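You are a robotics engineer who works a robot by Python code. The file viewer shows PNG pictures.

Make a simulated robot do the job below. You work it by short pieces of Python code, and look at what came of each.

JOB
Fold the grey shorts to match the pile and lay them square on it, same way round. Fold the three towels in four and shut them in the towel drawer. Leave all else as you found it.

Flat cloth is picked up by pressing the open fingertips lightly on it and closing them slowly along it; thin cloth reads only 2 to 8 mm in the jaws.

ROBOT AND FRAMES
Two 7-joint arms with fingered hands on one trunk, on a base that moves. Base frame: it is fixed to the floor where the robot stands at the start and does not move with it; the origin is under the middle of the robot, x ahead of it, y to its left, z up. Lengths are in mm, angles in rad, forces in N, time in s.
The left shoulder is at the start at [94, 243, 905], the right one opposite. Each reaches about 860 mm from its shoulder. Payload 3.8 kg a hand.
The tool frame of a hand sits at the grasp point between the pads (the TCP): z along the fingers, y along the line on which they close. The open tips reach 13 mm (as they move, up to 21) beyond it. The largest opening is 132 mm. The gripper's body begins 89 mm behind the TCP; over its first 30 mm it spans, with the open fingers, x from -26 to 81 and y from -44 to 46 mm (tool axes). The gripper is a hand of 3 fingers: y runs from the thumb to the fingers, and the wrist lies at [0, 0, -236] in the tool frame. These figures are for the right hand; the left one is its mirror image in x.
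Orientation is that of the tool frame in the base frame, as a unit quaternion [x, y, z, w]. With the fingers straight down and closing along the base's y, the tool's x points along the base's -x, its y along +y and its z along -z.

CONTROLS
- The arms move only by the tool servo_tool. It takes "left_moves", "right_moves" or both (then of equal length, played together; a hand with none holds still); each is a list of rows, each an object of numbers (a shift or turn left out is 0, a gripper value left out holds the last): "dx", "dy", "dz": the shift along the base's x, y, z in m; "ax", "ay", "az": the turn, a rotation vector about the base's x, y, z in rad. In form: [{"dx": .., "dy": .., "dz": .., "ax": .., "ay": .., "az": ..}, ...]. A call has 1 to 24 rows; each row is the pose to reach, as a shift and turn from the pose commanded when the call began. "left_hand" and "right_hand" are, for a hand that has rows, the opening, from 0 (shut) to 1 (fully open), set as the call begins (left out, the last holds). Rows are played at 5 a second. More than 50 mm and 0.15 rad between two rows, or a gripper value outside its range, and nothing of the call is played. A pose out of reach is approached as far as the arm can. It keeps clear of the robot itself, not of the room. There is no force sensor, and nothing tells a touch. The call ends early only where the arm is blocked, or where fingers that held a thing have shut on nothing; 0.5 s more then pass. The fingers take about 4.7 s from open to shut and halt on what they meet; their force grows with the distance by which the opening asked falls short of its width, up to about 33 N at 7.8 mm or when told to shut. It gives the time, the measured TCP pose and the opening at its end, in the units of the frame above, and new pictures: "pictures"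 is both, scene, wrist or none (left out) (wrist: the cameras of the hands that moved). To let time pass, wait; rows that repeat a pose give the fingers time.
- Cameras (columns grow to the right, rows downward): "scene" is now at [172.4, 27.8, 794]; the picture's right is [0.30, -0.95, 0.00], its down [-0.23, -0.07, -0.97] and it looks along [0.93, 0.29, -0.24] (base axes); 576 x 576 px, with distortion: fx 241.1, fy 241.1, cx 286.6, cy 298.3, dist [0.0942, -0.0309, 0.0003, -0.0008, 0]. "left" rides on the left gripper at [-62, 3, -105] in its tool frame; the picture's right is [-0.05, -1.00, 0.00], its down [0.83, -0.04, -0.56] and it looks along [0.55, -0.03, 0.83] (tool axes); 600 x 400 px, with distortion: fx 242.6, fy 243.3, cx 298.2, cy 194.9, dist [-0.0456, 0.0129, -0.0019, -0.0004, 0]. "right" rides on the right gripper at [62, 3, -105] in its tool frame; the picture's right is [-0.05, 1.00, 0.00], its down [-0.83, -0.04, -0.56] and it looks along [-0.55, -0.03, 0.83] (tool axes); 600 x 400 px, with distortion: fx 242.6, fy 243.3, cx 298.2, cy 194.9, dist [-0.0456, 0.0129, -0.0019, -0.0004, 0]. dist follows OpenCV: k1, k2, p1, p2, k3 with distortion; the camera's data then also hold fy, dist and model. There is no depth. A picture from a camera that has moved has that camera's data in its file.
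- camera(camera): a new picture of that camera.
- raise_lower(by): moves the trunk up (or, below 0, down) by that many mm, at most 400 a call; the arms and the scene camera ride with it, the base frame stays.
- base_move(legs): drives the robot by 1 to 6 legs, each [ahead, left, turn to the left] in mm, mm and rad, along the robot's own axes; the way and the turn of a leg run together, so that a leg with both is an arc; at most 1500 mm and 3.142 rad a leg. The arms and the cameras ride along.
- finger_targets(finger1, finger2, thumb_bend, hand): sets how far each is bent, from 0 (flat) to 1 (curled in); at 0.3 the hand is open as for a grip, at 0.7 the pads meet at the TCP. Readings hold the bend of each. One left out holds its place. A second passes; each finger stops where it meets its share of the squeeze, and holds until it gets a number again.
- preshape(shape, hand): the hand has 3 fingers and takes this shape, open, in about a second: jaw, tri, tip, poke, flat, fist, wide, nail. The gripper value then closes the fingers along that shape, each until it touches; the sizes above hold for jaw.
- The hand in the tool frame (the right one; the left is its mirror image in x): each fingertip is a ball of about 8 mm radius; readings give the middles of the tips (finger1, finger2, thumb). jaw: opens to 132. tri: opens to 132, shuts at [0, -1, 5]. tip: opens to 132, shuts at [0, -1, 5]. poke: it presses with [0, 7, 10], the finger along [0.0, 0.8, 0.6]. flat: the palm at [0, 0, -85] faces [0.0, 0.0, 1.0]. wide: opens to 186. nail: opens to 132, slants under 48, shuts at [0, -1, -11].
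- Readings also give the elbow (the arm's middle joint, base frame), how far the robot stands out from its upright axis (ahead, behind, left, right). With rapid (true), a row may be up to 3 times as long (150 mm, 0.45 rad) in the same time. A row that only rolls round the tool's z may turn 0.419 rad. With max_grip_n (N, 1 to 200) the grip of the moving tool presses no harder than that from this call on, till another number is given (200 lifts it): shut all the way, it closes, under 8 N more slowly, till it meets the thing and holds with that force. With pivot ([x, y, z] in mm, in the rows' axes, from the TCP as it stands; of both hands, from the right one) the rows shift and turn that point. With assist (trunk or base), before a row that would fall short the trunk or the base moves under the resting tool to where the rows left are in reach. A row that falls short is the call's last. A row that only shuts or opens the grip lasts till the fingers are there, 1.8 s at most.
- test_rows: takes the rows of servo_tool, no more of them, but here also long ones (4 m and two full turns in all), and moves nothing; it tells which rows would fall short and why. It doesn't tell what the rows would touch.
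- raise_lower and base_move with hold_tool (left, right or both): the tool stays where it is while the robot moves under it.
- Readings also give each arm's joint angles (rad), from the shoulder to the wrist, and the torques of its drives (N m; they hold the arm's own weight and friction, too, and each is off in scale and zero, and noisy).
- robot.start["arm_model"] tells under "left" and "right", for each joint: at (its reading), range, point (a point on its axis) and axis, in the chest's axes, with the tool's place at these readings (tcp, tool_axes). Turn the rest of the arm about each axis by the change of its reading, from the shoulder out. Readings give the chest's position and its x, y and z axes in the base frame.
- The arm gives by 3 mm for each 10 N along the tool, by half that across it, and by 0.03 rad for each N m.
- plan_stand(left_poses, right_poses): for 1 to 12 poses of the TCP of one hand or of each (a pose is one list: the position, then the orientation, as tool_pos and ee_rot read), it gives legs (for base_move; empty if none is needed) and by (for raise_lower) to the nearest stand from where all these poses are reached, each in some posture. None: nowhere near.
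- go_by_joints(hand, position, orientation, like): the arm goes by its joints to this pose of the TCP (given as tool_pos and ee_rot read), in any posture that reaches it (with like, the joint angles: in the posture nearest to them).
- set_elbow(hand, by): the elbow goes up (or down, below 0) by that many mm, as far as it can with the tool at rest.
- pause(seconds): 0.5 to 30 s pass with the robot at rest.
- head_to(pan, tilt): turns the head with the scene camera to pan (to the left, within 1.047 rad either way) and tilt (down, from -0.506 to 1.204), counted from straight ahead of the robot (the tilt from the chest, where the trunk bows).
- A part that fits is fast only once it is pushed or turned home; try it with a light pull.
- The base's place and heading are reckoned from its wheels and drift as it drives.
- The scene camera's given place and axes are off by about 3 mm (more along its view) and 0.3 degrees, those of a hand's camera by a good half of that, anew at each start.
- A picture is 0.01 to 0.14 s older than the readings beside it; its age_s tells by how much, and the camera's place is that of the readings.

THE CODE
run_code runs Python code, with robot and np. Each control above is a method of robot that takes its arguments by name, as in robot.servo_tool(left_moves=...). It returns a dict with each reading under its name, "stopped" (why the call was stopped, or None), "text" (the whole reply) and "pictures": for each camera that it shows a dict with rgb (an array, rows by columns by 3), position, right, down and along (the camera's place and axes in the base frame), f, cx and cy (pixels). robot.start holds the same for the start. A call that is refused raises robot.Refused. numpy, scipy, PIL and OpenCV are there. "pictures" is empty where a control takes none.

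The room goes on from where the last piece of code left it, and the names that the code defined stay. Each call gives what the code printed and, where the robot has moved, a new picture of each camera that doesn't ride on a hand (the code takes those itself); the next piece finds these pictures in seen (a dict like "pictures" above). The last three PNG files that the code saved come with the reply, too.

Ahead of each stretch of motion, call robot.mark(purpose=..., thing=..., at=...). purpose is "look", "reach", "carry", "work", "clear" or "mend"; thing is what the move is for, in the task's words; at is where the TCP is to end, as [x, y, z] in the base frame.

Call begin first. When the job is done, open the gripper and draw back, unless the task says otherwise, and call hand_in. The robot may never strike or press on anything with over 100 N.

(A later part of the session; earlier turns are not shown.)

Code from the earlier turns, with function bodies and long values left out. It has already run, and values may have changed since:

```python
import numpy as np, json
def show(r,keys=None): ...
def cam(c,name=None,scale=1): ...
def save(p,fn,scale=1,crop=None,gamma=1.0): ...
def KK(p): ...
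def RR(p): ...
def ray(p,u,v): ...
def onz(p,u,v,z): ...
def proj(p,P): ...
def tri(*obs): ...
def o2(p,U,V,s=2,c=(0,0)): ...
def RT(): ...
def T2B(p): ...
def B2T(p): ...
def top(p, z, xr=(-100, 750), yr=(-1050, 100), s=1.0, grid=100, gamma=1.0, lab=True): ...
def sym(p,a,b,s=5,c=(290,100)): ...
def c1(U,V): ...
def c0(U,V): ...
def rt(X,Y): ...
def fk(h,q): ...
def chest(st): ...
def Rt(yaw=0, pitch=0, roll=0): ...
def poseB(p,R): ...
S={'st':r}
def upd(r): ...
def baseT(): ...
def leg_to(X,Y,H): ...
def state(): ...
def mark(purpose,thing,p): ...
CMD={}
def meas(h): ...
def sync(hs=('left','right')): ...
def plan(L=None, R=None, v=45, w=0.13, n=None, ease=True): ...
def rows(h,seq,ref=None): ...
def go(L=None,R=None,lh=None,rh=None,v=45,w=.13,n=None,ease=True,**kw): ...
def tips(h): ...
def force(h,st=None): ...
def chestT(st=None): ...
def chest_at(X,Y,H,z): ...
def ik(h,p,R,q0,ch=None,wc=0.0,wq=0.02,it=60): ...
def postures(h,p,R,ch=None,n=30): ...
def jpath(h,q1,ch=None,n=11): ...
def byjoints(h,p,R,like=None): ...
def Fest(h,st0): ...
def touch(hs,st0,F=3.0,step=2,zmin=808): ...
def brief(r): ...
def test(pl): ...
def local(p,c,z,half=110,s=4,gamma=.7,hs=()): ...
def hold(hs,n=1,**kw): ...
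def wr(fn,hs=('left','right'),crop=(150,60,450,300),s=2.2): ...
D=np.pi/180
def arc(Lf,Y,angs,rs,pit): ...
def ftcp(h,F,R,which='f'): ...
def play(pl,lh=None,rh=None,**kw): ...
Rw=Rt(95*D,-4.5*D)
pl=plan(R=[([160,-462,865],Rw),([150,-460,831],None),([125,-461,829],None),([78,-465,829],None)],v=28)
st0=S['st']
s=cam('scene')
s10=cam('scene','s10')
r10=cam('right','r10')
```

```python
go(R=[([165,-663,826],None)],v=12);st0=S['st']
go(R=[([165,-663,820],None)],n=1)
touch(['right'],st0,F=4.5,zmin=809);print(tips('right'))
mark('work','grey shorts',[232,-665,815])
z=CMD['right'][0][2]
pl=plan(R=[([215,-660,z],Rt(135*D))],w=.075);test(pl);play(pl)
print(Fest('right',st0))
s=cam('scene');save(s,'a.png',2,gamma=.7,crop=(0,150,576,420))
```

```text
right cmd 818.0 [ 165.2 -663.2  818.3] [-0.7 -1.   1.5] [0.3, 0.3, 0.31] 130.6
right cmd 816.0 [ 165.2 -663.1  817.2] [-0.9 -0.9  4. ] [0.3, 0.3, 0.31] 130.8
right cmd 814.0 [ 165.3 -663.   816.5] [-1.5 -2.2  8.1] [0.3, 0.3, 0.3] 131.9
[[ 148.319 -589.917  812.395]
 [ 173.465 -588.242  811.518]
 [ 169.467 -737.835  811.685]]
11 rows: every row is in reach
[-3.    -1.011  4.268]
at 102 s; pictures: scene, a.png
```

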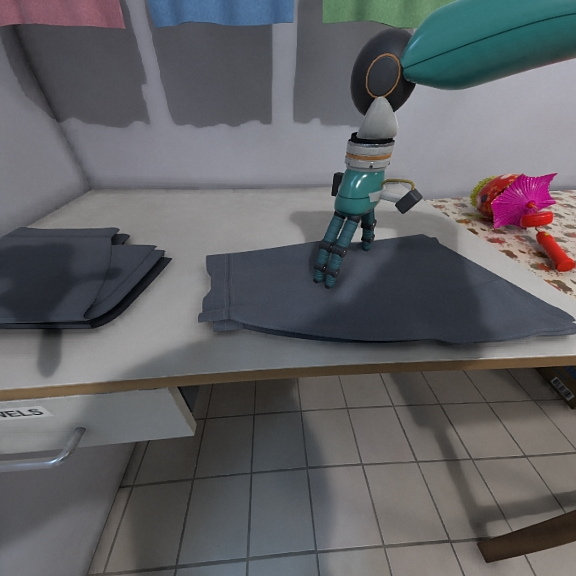

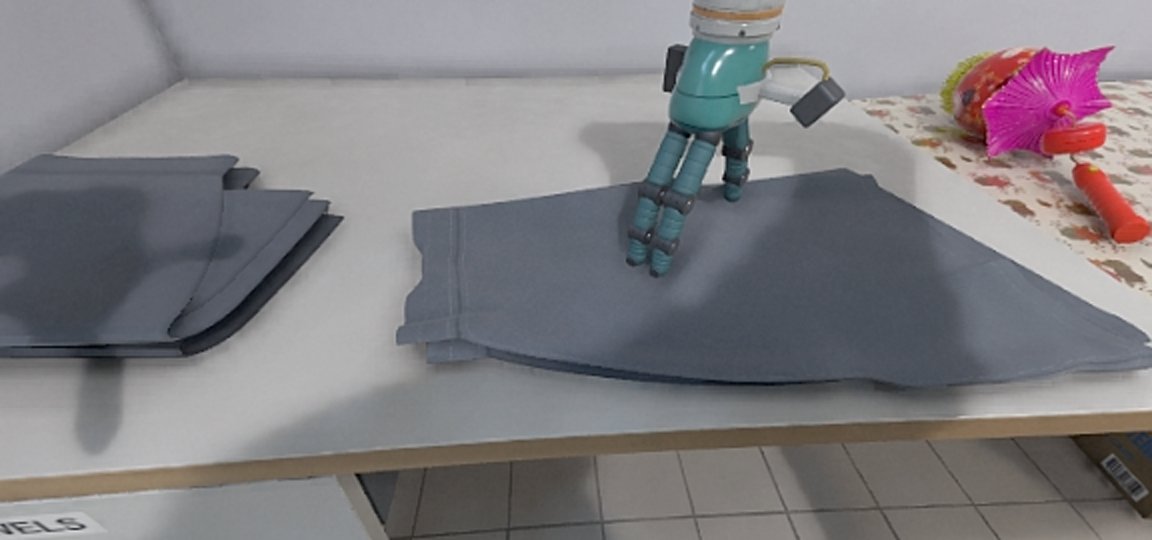

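```python
print(tips('right'),S['st']['right_joint torques'],st0['right_joint torques'])
r=cam('right');save(r,'a.png',2,gamma=.7);save(top(s,806,xr=(-60,450),yr=(-1000,-300),s=1.6,grid=50,gamma=.7),'b.png');save(s,'c.png',7,crop=(295,215,405,300),gamma=.6)
```

```text
[[ 153.661 -615.737  812.393]
 [ 171.696 -599.555  812.135]
 [ 266.77  -712.85   811.17 ]] [10.11, 7.5, 4.54, -0.64, -0.28, -0.28, -0.19] [9.76, 8.36, 5.93, 0.77, 0.12, 0.07, 0.11]
at 102 s; pictures: a.png, b.png, c.png
```

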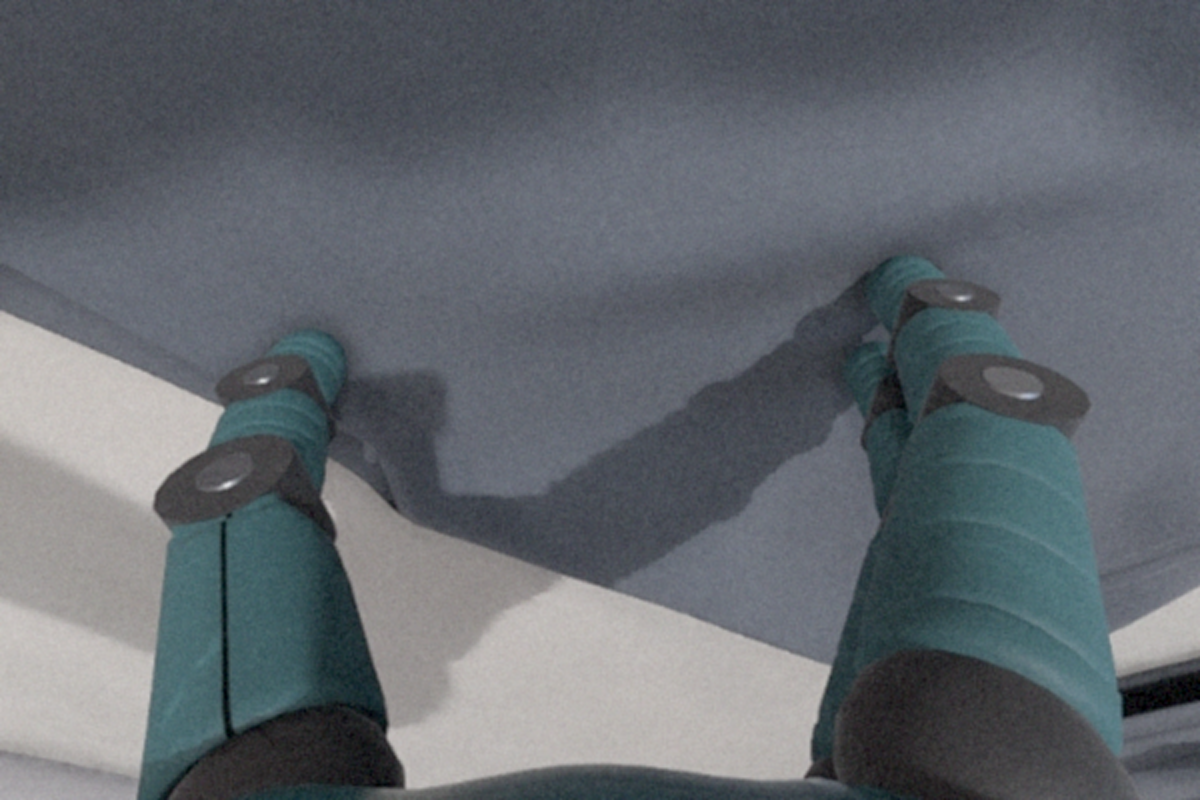

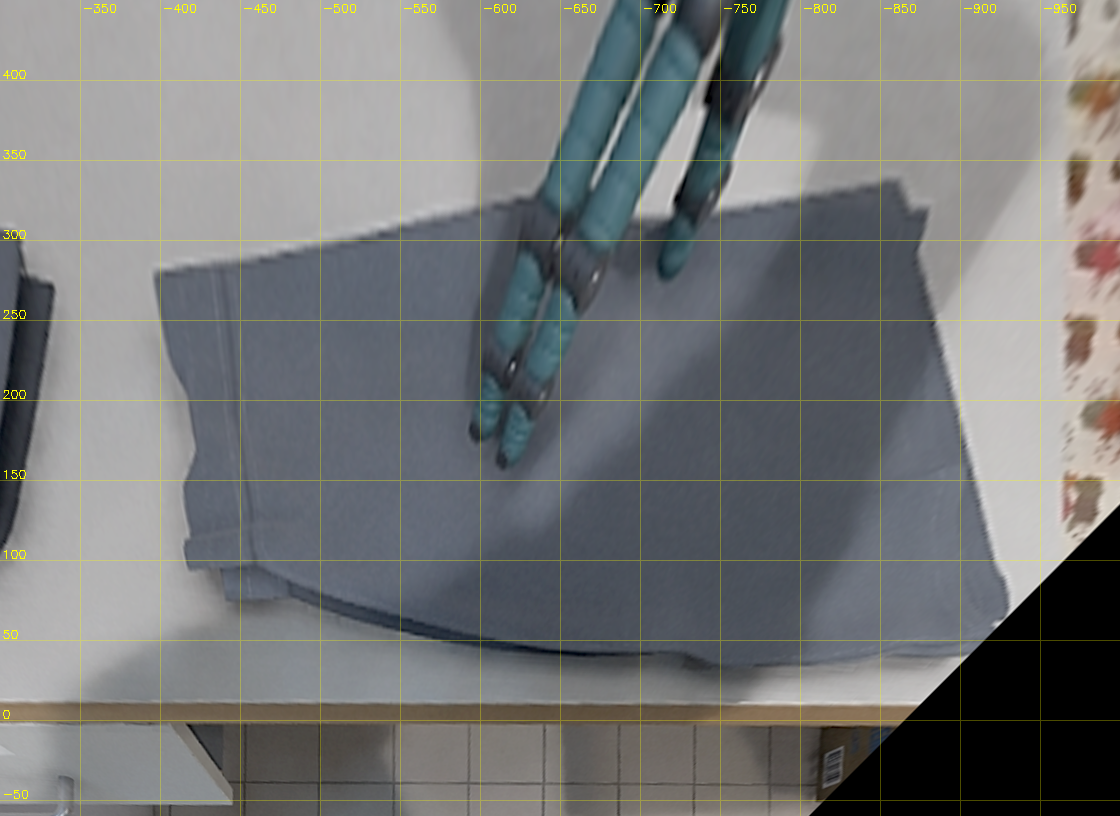

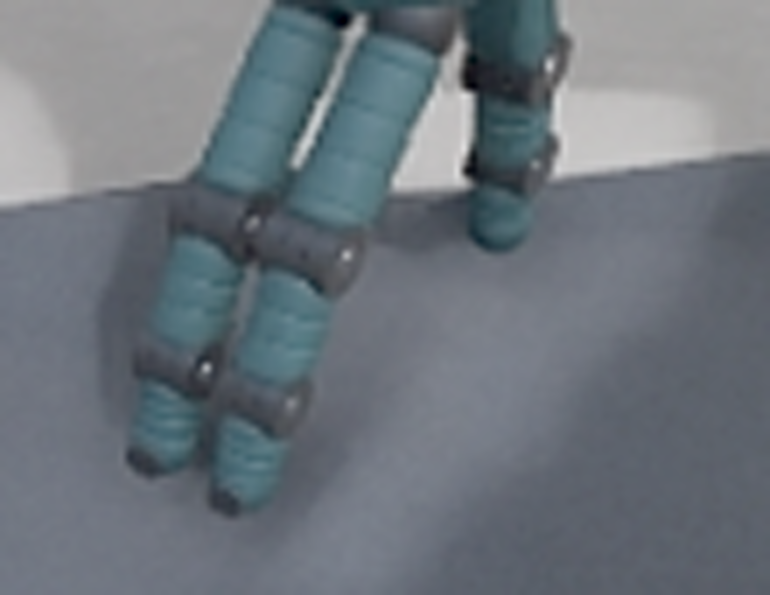

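```python
def wrench(h,st0):
    st=S['st']; c,Rc=chest(st); p,R,pts,axs=fk(h,st[h+'_joint angles'])
    J=np.hstack([np.cross(axs,p-pts)/1000@R,axs@R])
    return -np.linalg.lstsq(J,np.array(st[h+'_joint torques'])-st0[h+'_joint torques'],rcond=None)[0]
st1=S['st'];z=CMD['right'][0][2]
go(R=[([215,-660,z-2],Rt(135*D,1.5*D))],n=1);print(wrench('right',st1),tips('right'))
go(R=[([217,-660,z-2],Rt(155*D,1.5*D))],w=.075);print(wrench('right',st1),tips('right'))
s=cam('scene');save(top(s,806,xr=(-60,450),yr=(-1000,-300),s=1.6,grid=50,gamma=.7),'b.png')
```

```text
[ 0.143 -0.191 -4.123  0.133  0.308 -0.157] [[ 155.196 -615.695  812.162]
 [ 171.56  -598.389  811.385]
 [ 268.666 -712.728  808.985]]
[ 1.051 -1.785 -4.049  0.33   0.049  0.11 ] [[ 147.696 -639.066  811.527]
 [ 156.225 -616.536  813.188]
 [ 286.515 -692.22   809.751]]
at 104 s; pictures: scene, b.png
```

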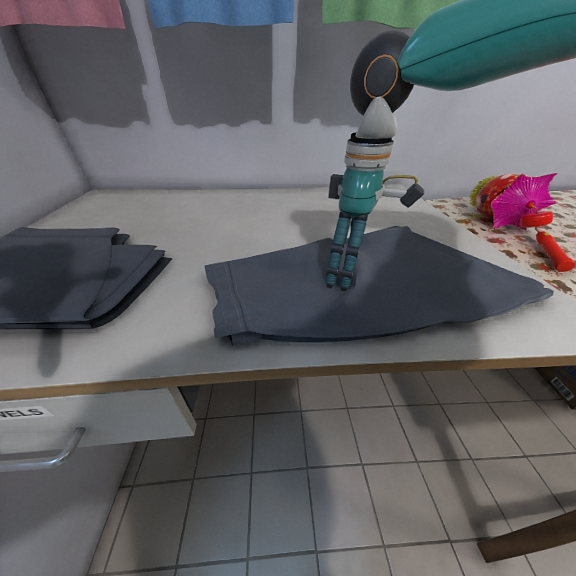

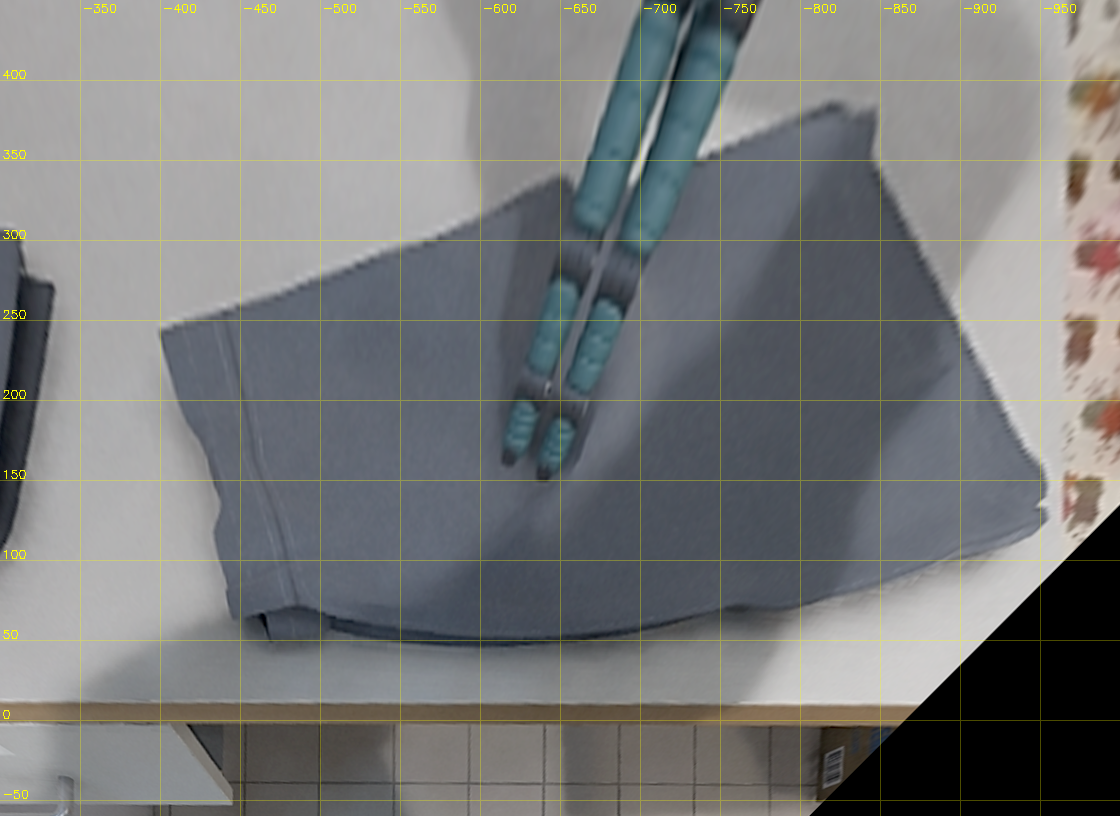

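```python
pl=plan(R=[([225,-662,z-2],Rt(190*D,1.5*D)),([222,-666,z-2],Rt(222*D,1.5*D))],w=.085);test(pl);play(pl);print(wrench('right',st1),tips('right'))
s=cam('scene');save(top(s,806,xr=(-60,520),yr=(-1000,-300),s=1.6,grid=50,gamma=.7),'b.png');save(s,'a.png',2,gamma=.7,crop=(0,150,576,450))
```

```text
15 rows: every row is in reach
[ 1.637 -1.841 -2.906 -0.272  0.406  0.04 ] [[ 175.319 -723.721  811.369]
 [ 159.048 -706.206  812.691]
 [ 279.704 -615.316  810.795]]
at 107 s; pictures: scene, b.png, a.png
```

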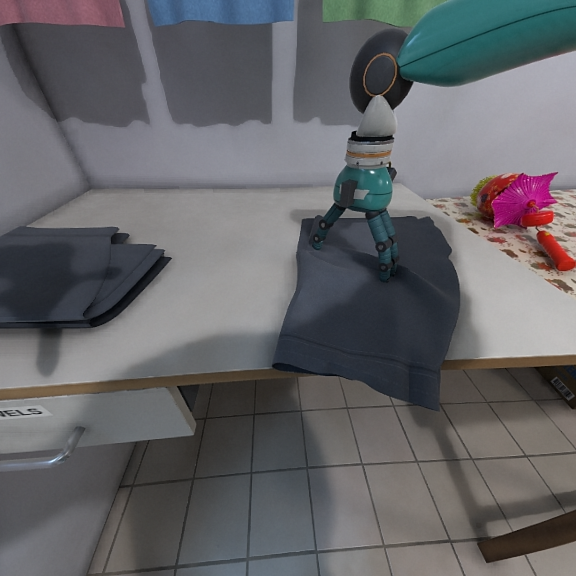

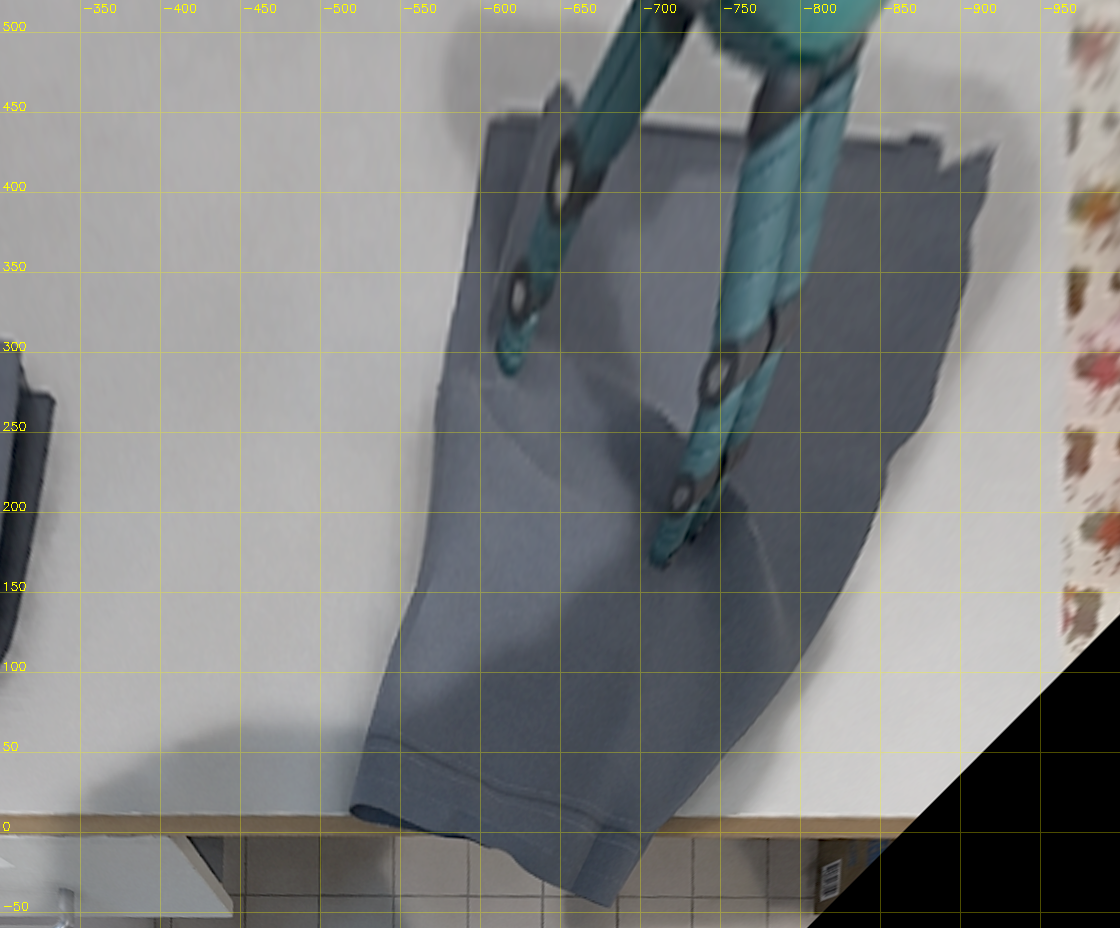

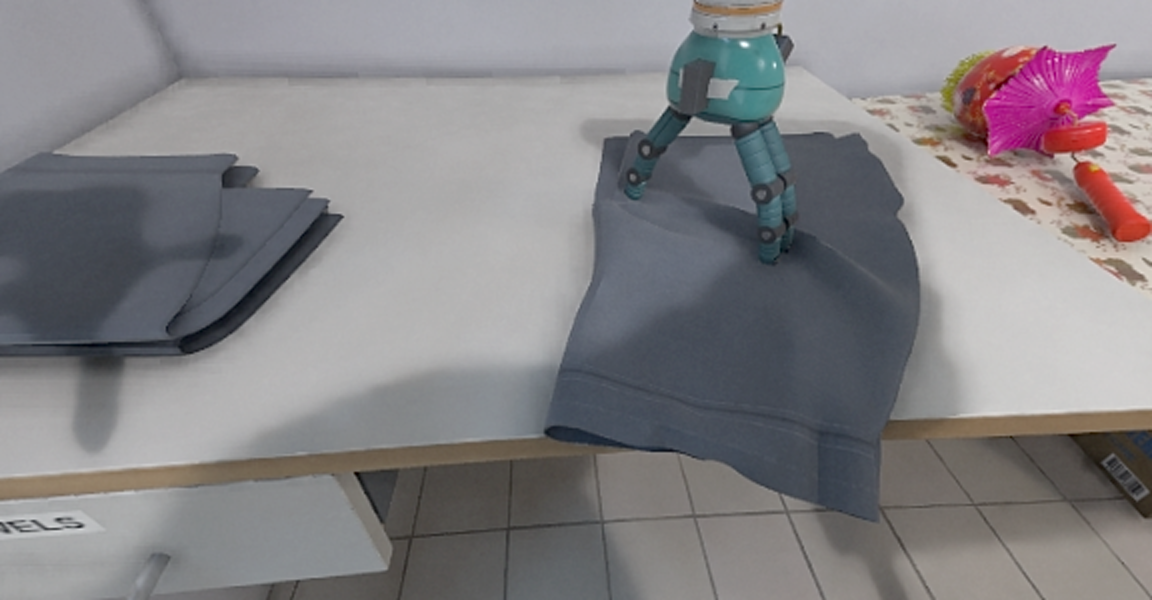

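```python
pl=plan(R=[([200,-668,z-2],Rt(236*D,1.5*D))],w=.06);test(pl);play(pl)
mark('clear','grey shorts',[150,-700,900])
go(R=[([200,-668,850],None),([170,-700,910],Rt(170*D))],v=30);state()
s11=cam('scene','s11');r11=cam('right','r11');save(top(s11,806,xr=(-80,520),yr=(-1000,-300),s=1.6,grid=50,gamma=.7),'b.png');save(s11,'a.png',3,gamma=.7,crop=(200,190,530,440));save(r11,'c.png',2,gamma=.7)
```

```text
6 rows: every row is in reach
t 112.0 base [-333.664 -568.604    0.477] chest [-348.433 -574.241 1181.9  ] bow 0.13 out [460.0, 280.0, 440.0, 610.0]
  left [ -24.  -306.9  960. ] z [ 0.16  0.07 -0.99] y [0.89 0.41 0.17] w 78.1 elb [-231.  -93. 1278.] q [ 1.82  0.93 -1.59  2.11  1.52 -1.25  1.52]
  right [ 169.9 -700.1  910.6] z [ 0. -0. -1.] y [-0.99  0.17 -0.  ] w 132.1 elb [  52. -967. 1212.] q [ 1.14  1.51 -1.14  2.02  1.57 -1.35 -1.71]
at 112 s; pictures: scene, b.png, a.png, c.png
```

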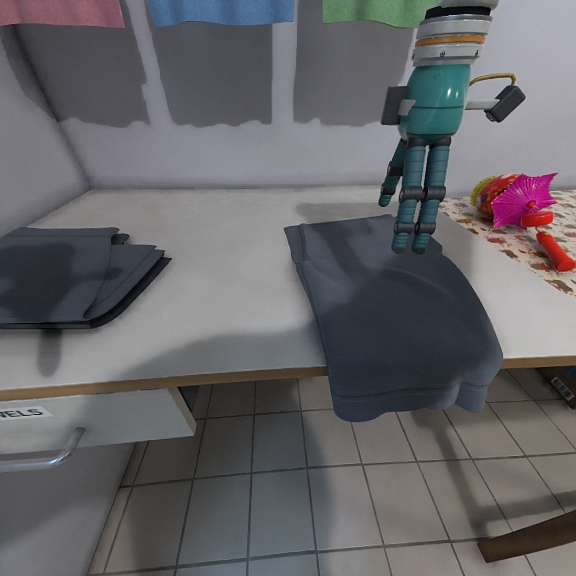

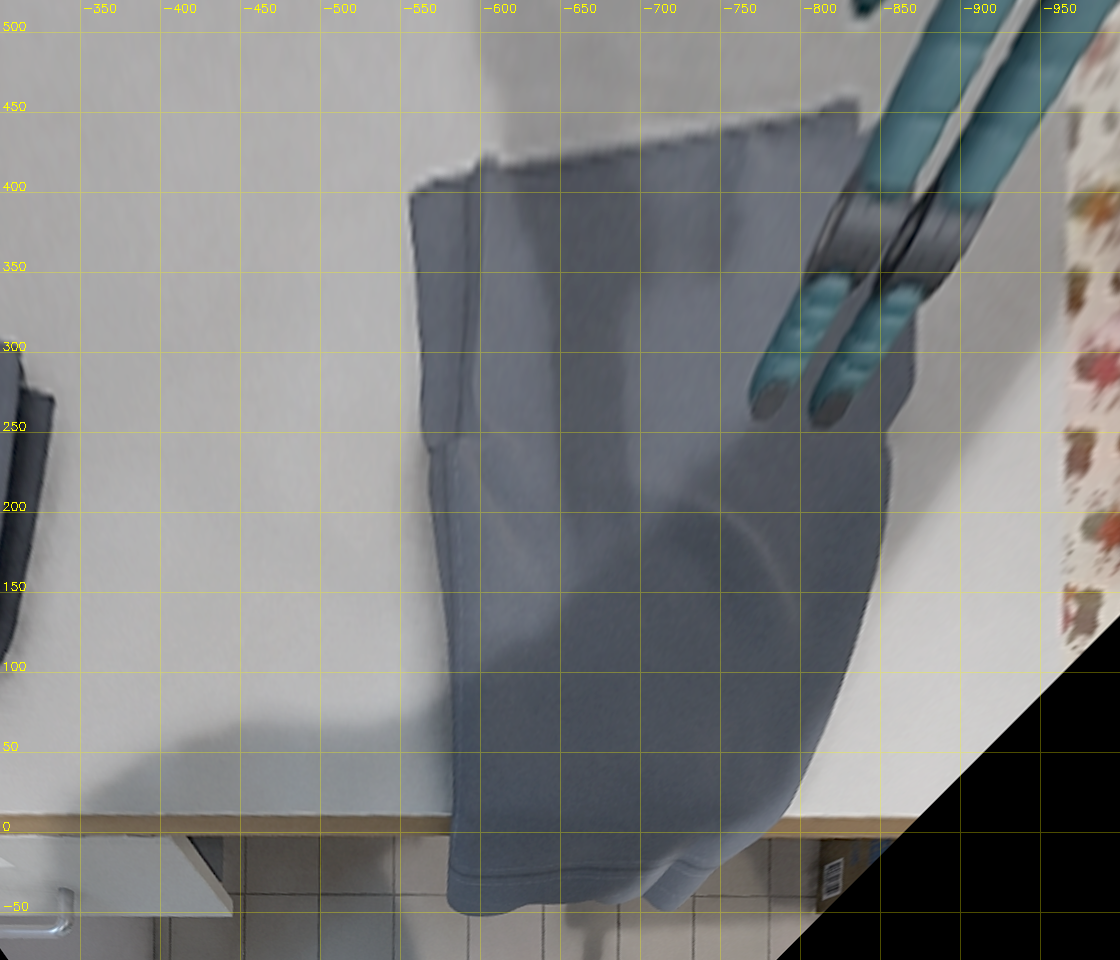

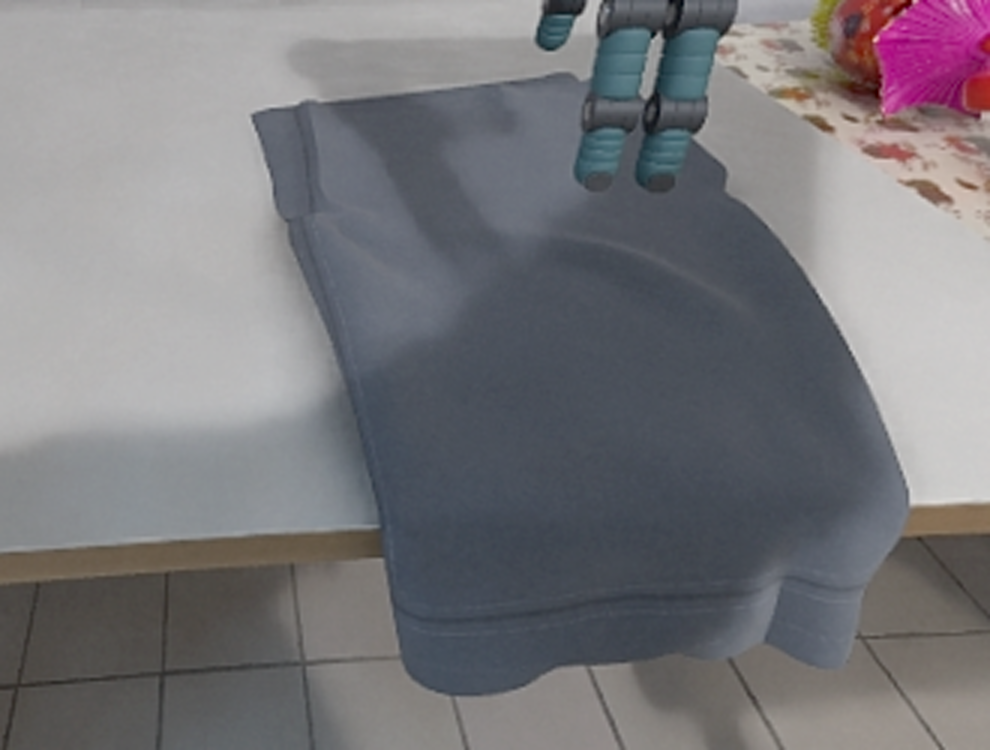

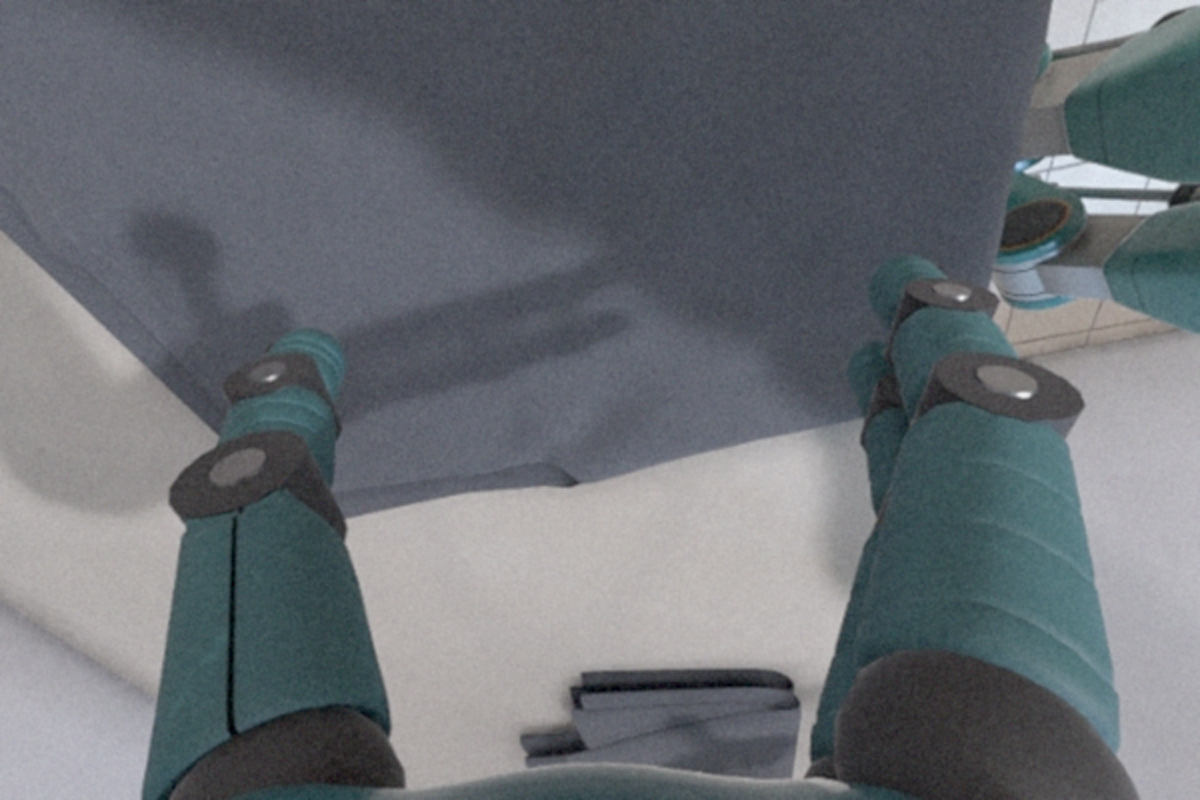

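```python
mark('reach','grey shorts',[-40,-740,780])
upd(robot.base_move(legs=[leg_to(-400,-665,0.0)]));sync();state()
upd(robot.head_to(pan=0,tilt=0.72))
s12=cam('scene','s12');l12=cam('left','l12');r12=cam('right','r12')
save(s12,'a.png',2,gamma=.7);save(l12,'b.png',2,gamma=.7);save(r12,'c.png',2,gamma=.7)
```

```text
t 114.1 base [-402.38  -659.033    0.011] chest [-416.33 -661.53 1181.8 ] bow 0.13 out [460.0, 280.0, 440.0, 610.0]
  left [  -5.6 -569.2  960.2] z [ 0.17 -0.01 -0.99] y [ 0.98 -0.03  0.17] w 78.1 elb [ -94. -284. 1278.] q [ 1.82  0.93 -1.59  2.11  1.52 -1.25  1.52]
  right [  -10.5 -1007.9   910. ] z [-0. -0. -1.] y [-0.8  0.6  0. ] w 132.1 elb [ -236. -1193.  1211.] q [ 1.14  1.51 -1.14  2.01  1.57 -1.35 -1.71]
at 116 s; pictures: scene, a.png, b.png, c.png
```

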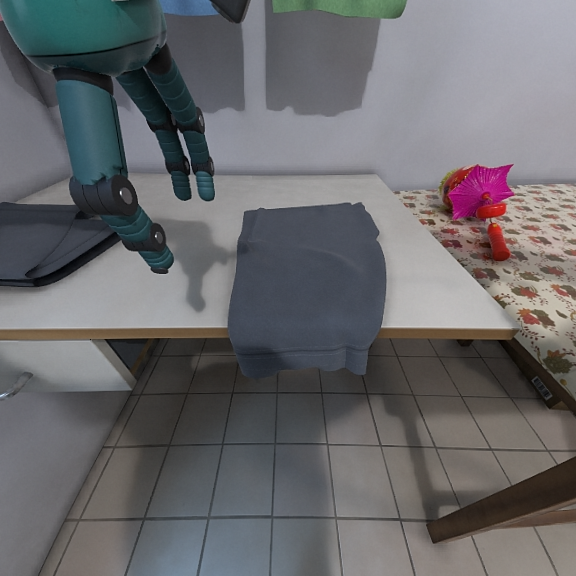

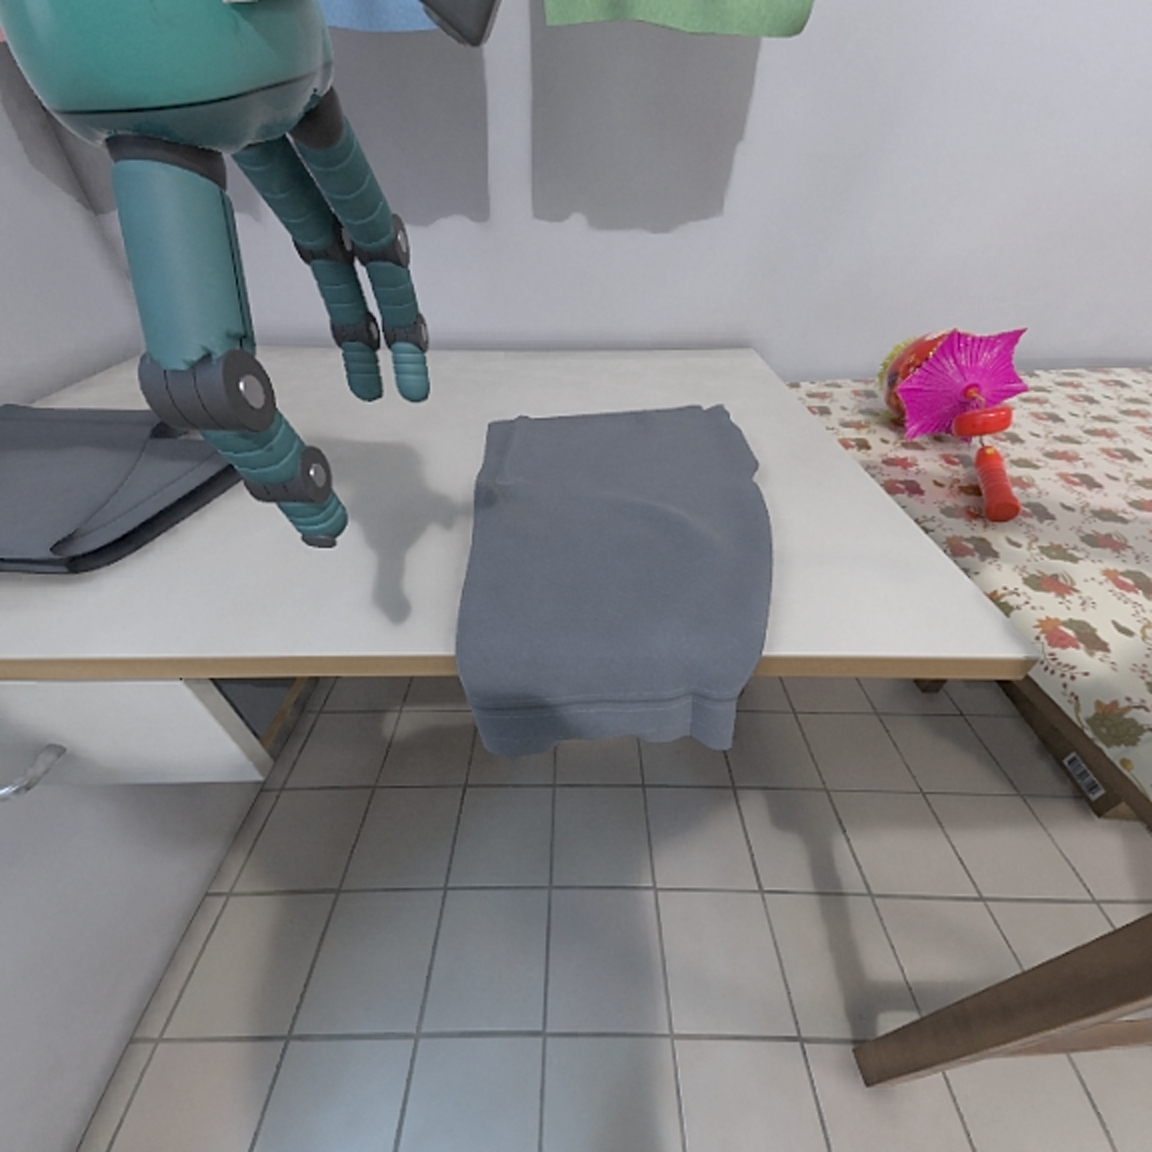

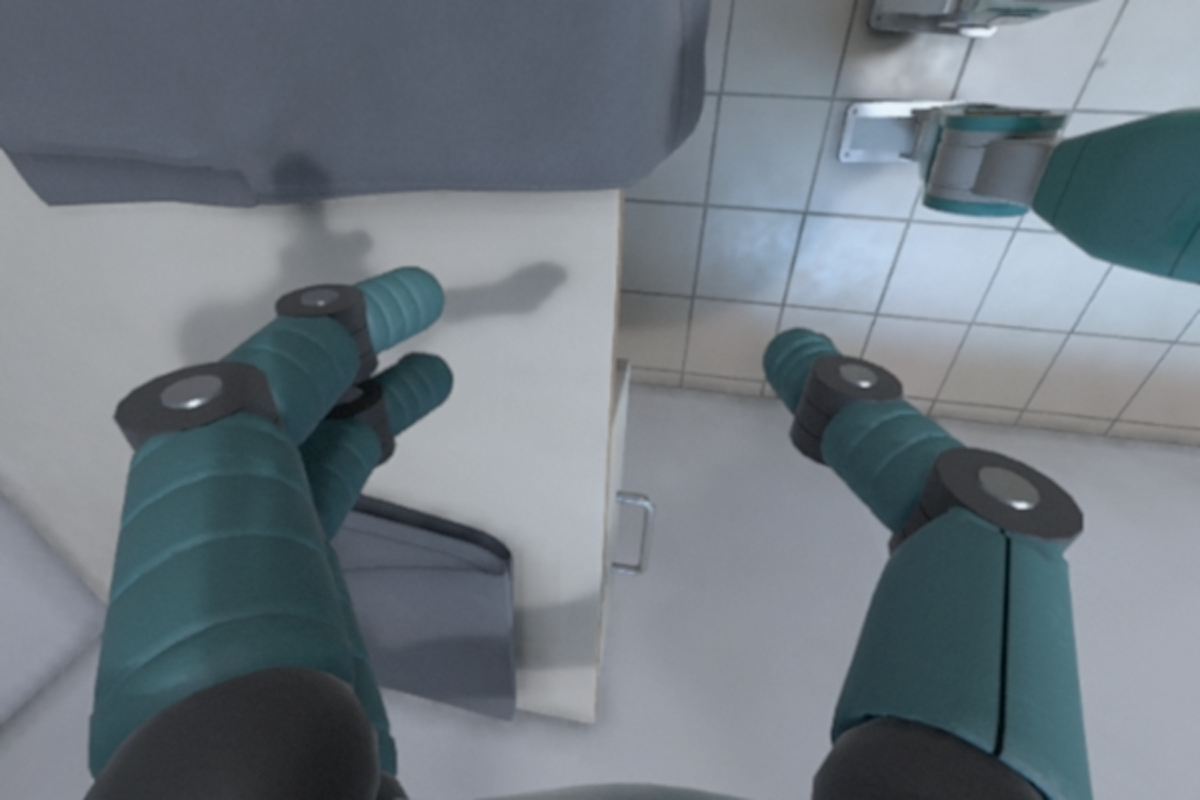

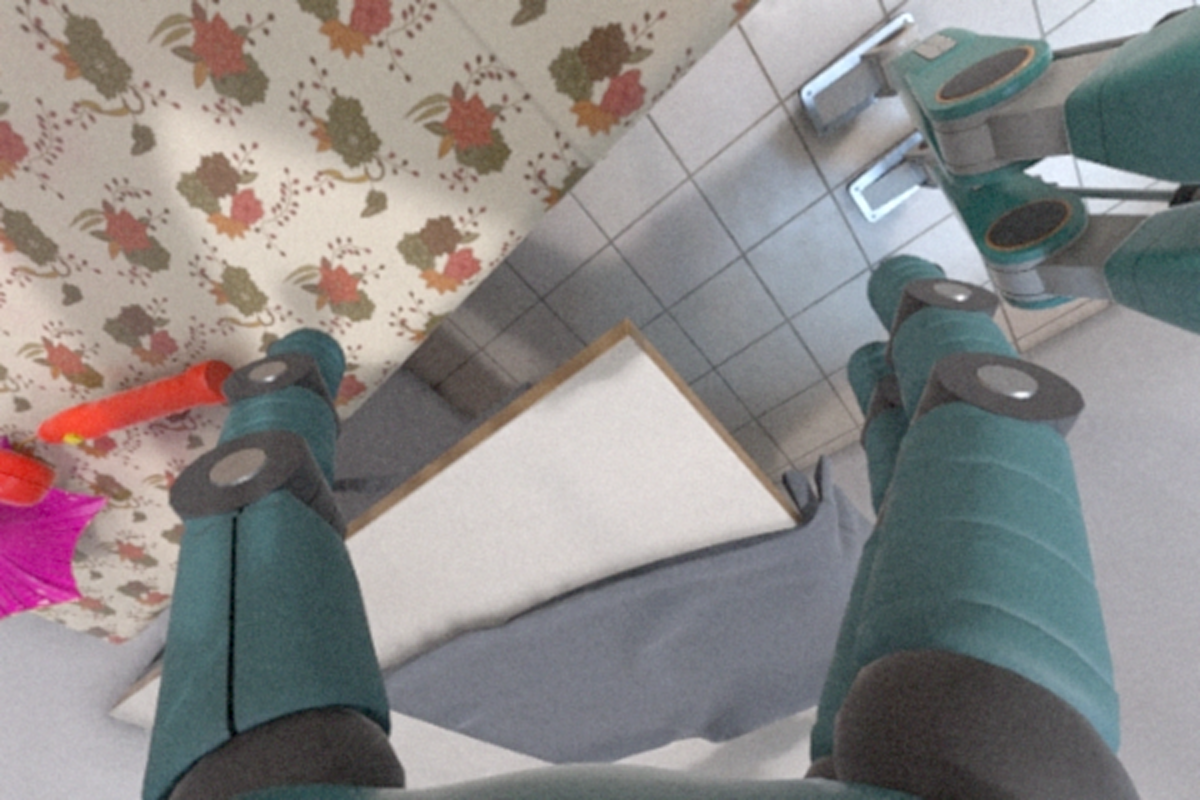

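```python
def c11(U,V): return o2(s11,U,V,3,(200,190))
F={
'top R corner':[o2(s12,731,750),o2(r12,824,455),c11(845,668)],
'top R corner b':[o2(s12,731,750),o2(r12,824,455)],
'L corner':[o2(s12,490,752),c11(415,683)],
'L corner b':[o2(s12,490,752),o2(l12,702,110)],
'seam L':[o2(s12,474,710),c11(396,612)],
'seam R':[o2(s12,735,700),c11(862,588)],
'tFR':[o2(s12,1042,658),o2(r12,628,334)],
'hem in':[o2(s12,489,422),o2(l12,49,205),c11(251,112)],
}
for k,v in F.items():
    X,e=tri(*v);print(k,B2T(X).round(1),np.abs(e).max())
for z in (740,760,780): print(z,'lowR',B2T(onz(*o2(r12,785,472),z)).round(),'topR',B2T(onz(*o2(r12,824,455),z)).round(),'L',B2T(onz(*o2(l12,702,110),z)).round(),B2T(onz(*o2(s12,490,752),z)).round())
print(B2T(onz(*o2(s12,1042,658),800)),B2T(onz(*o2(r12,628,334),800)),B2T(onz(*o2(l12,618,190),800)),B2T(onz(*o2(s12,457,657),800)),B2T(onz(*o2(s12,763,657),800)))
save(r12,'a.png',8,crop=(360,210,460,300),gamma=.6);save(s12,'b.png',5,crop=(210,300,410,400),gamma=.6)
```

```text
top R corner [ -26.  -766.7  748.5] 1.3
top R corner b [ -26.2 -766.2  747.6] 1.3
L corner [ -17.4 -598.3  733. ] 1.2
L corner b [ -28.8 -607.9  751.5] 6.3
seam L [  -4.7 -589.2  766.4] 1.7
seam R [ -13.1 -762.9  788. ] 0.1
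tFR [  11.6 -960.   801.1] 3.0
hem in [ 370.7 -555.4  817.9] 2.9
740 lowR [   4. -763.  740.] topR [ -27. -759.  740.] L [ -28. -613.  740.] [ -23. -599.  740.]
760 lowR [   0. -784.  760.] topR [ -29. -781.  760.] L [ -27. -614.  760.] [ -35. -603.  760.]
780 lowR [  -4. -806.  780.] topR [ -30. -802.  780.] L [ -27. -615.  780.] [ -47. -607.  780.]
[  16.534 -961.842  800.   ] [   8.715 -961.169  800.   ] [  11.857 -578.889  800.   ] [  11.673 -578.738  800.   ] [  13.721 -785.434  800.   ]
at 116 s; pictures: a.png, b.png
```

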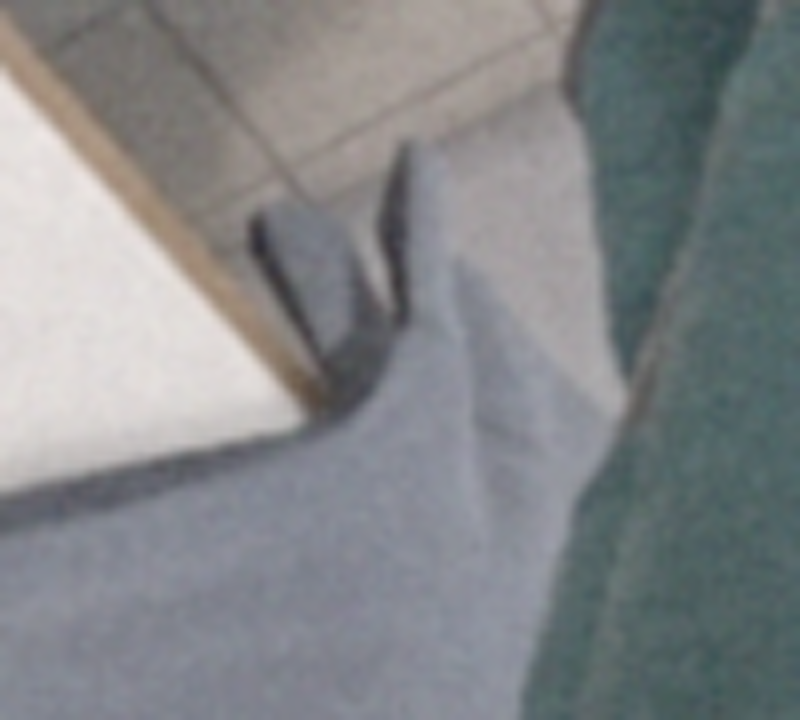

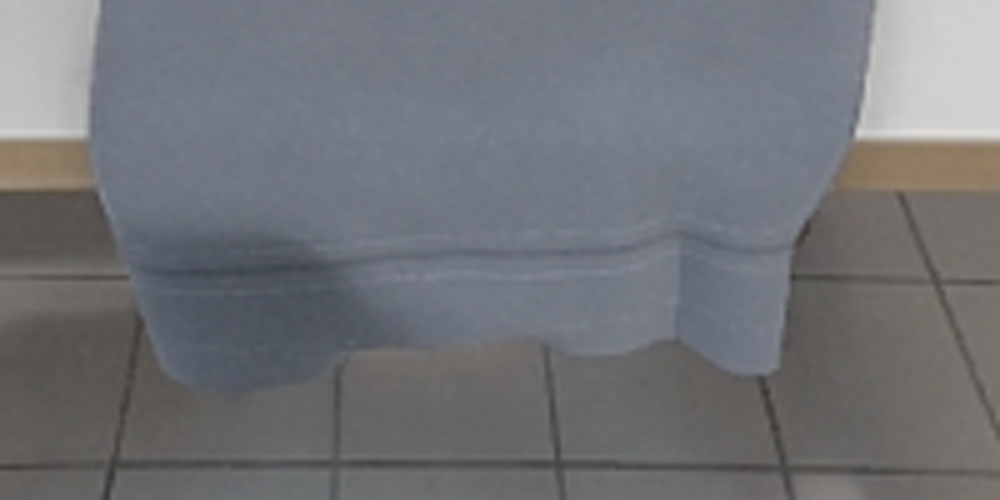

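```python
RL=Rt(-25*D,90*D);RRr=Rt(25*D,90*D)
pl=plan(L=[([-40,-570,900],Rt(-15*D,35*D)),([-65,-585,820],Rt(-25*D,70*D)),([-62,-585,756],RL)],R=[([-50,-900,900],Rt(75*D,20*D)),([-68,-810,830],Rt(35*D,62*D)),([-62,-778,756],RRr)]);r=test(pl)
if 'every row' in r['text']:
    play(pl,lh=.5,rh=.5);state();print(tips('left'),tips('right'))
    s13=cam('scene','s13');l13=cam('left','l13');r13=cam('right','r13')
    save(s13,'a.png',2,gamma=.7);save(l13,'b.png',2,gamma=.7);save(r13,'c.png',2,gamma=.7)
```

```text
23 rows: every row is in reach
t 120.7 base [-402.442 -659.16     0.011] chest [-416.65  -661.218 1182.1  ] bow 0.13 out [360.0, 280.0, 370.0, 310.0]
  left [ -62.2 -584.4  756.7] z [ 0.9  -0.43 -0.  ] y [-0. -0.  1.] w 65.5 elb [-131. -361.  988.] q [ 1.07  0.38 -2.46  1.73 -0.89 -1.9   2.42]
  right [ -61.9 -778.1  756.3] z [ 0.91  0.42 -0.  ] y [-0.  0.  1.] w 65.9 elb [-540. -921.  890.] q [-0.41  0.09 -0.25  1.74 -0.69  0.45  0.62]
[[ -62.188 -597.664  797.974]
 [ -52.64  -575.52   797.519]
 [ -58.719 -584.756  714.4  ]] [[ -62.178 -765.097  796.976]
 [ -53.054 -786.993  797.123]
 [ -58.239 -775.913  713.899]]
at 121 s; pictures: scene, a.png, b.png, c.png
```

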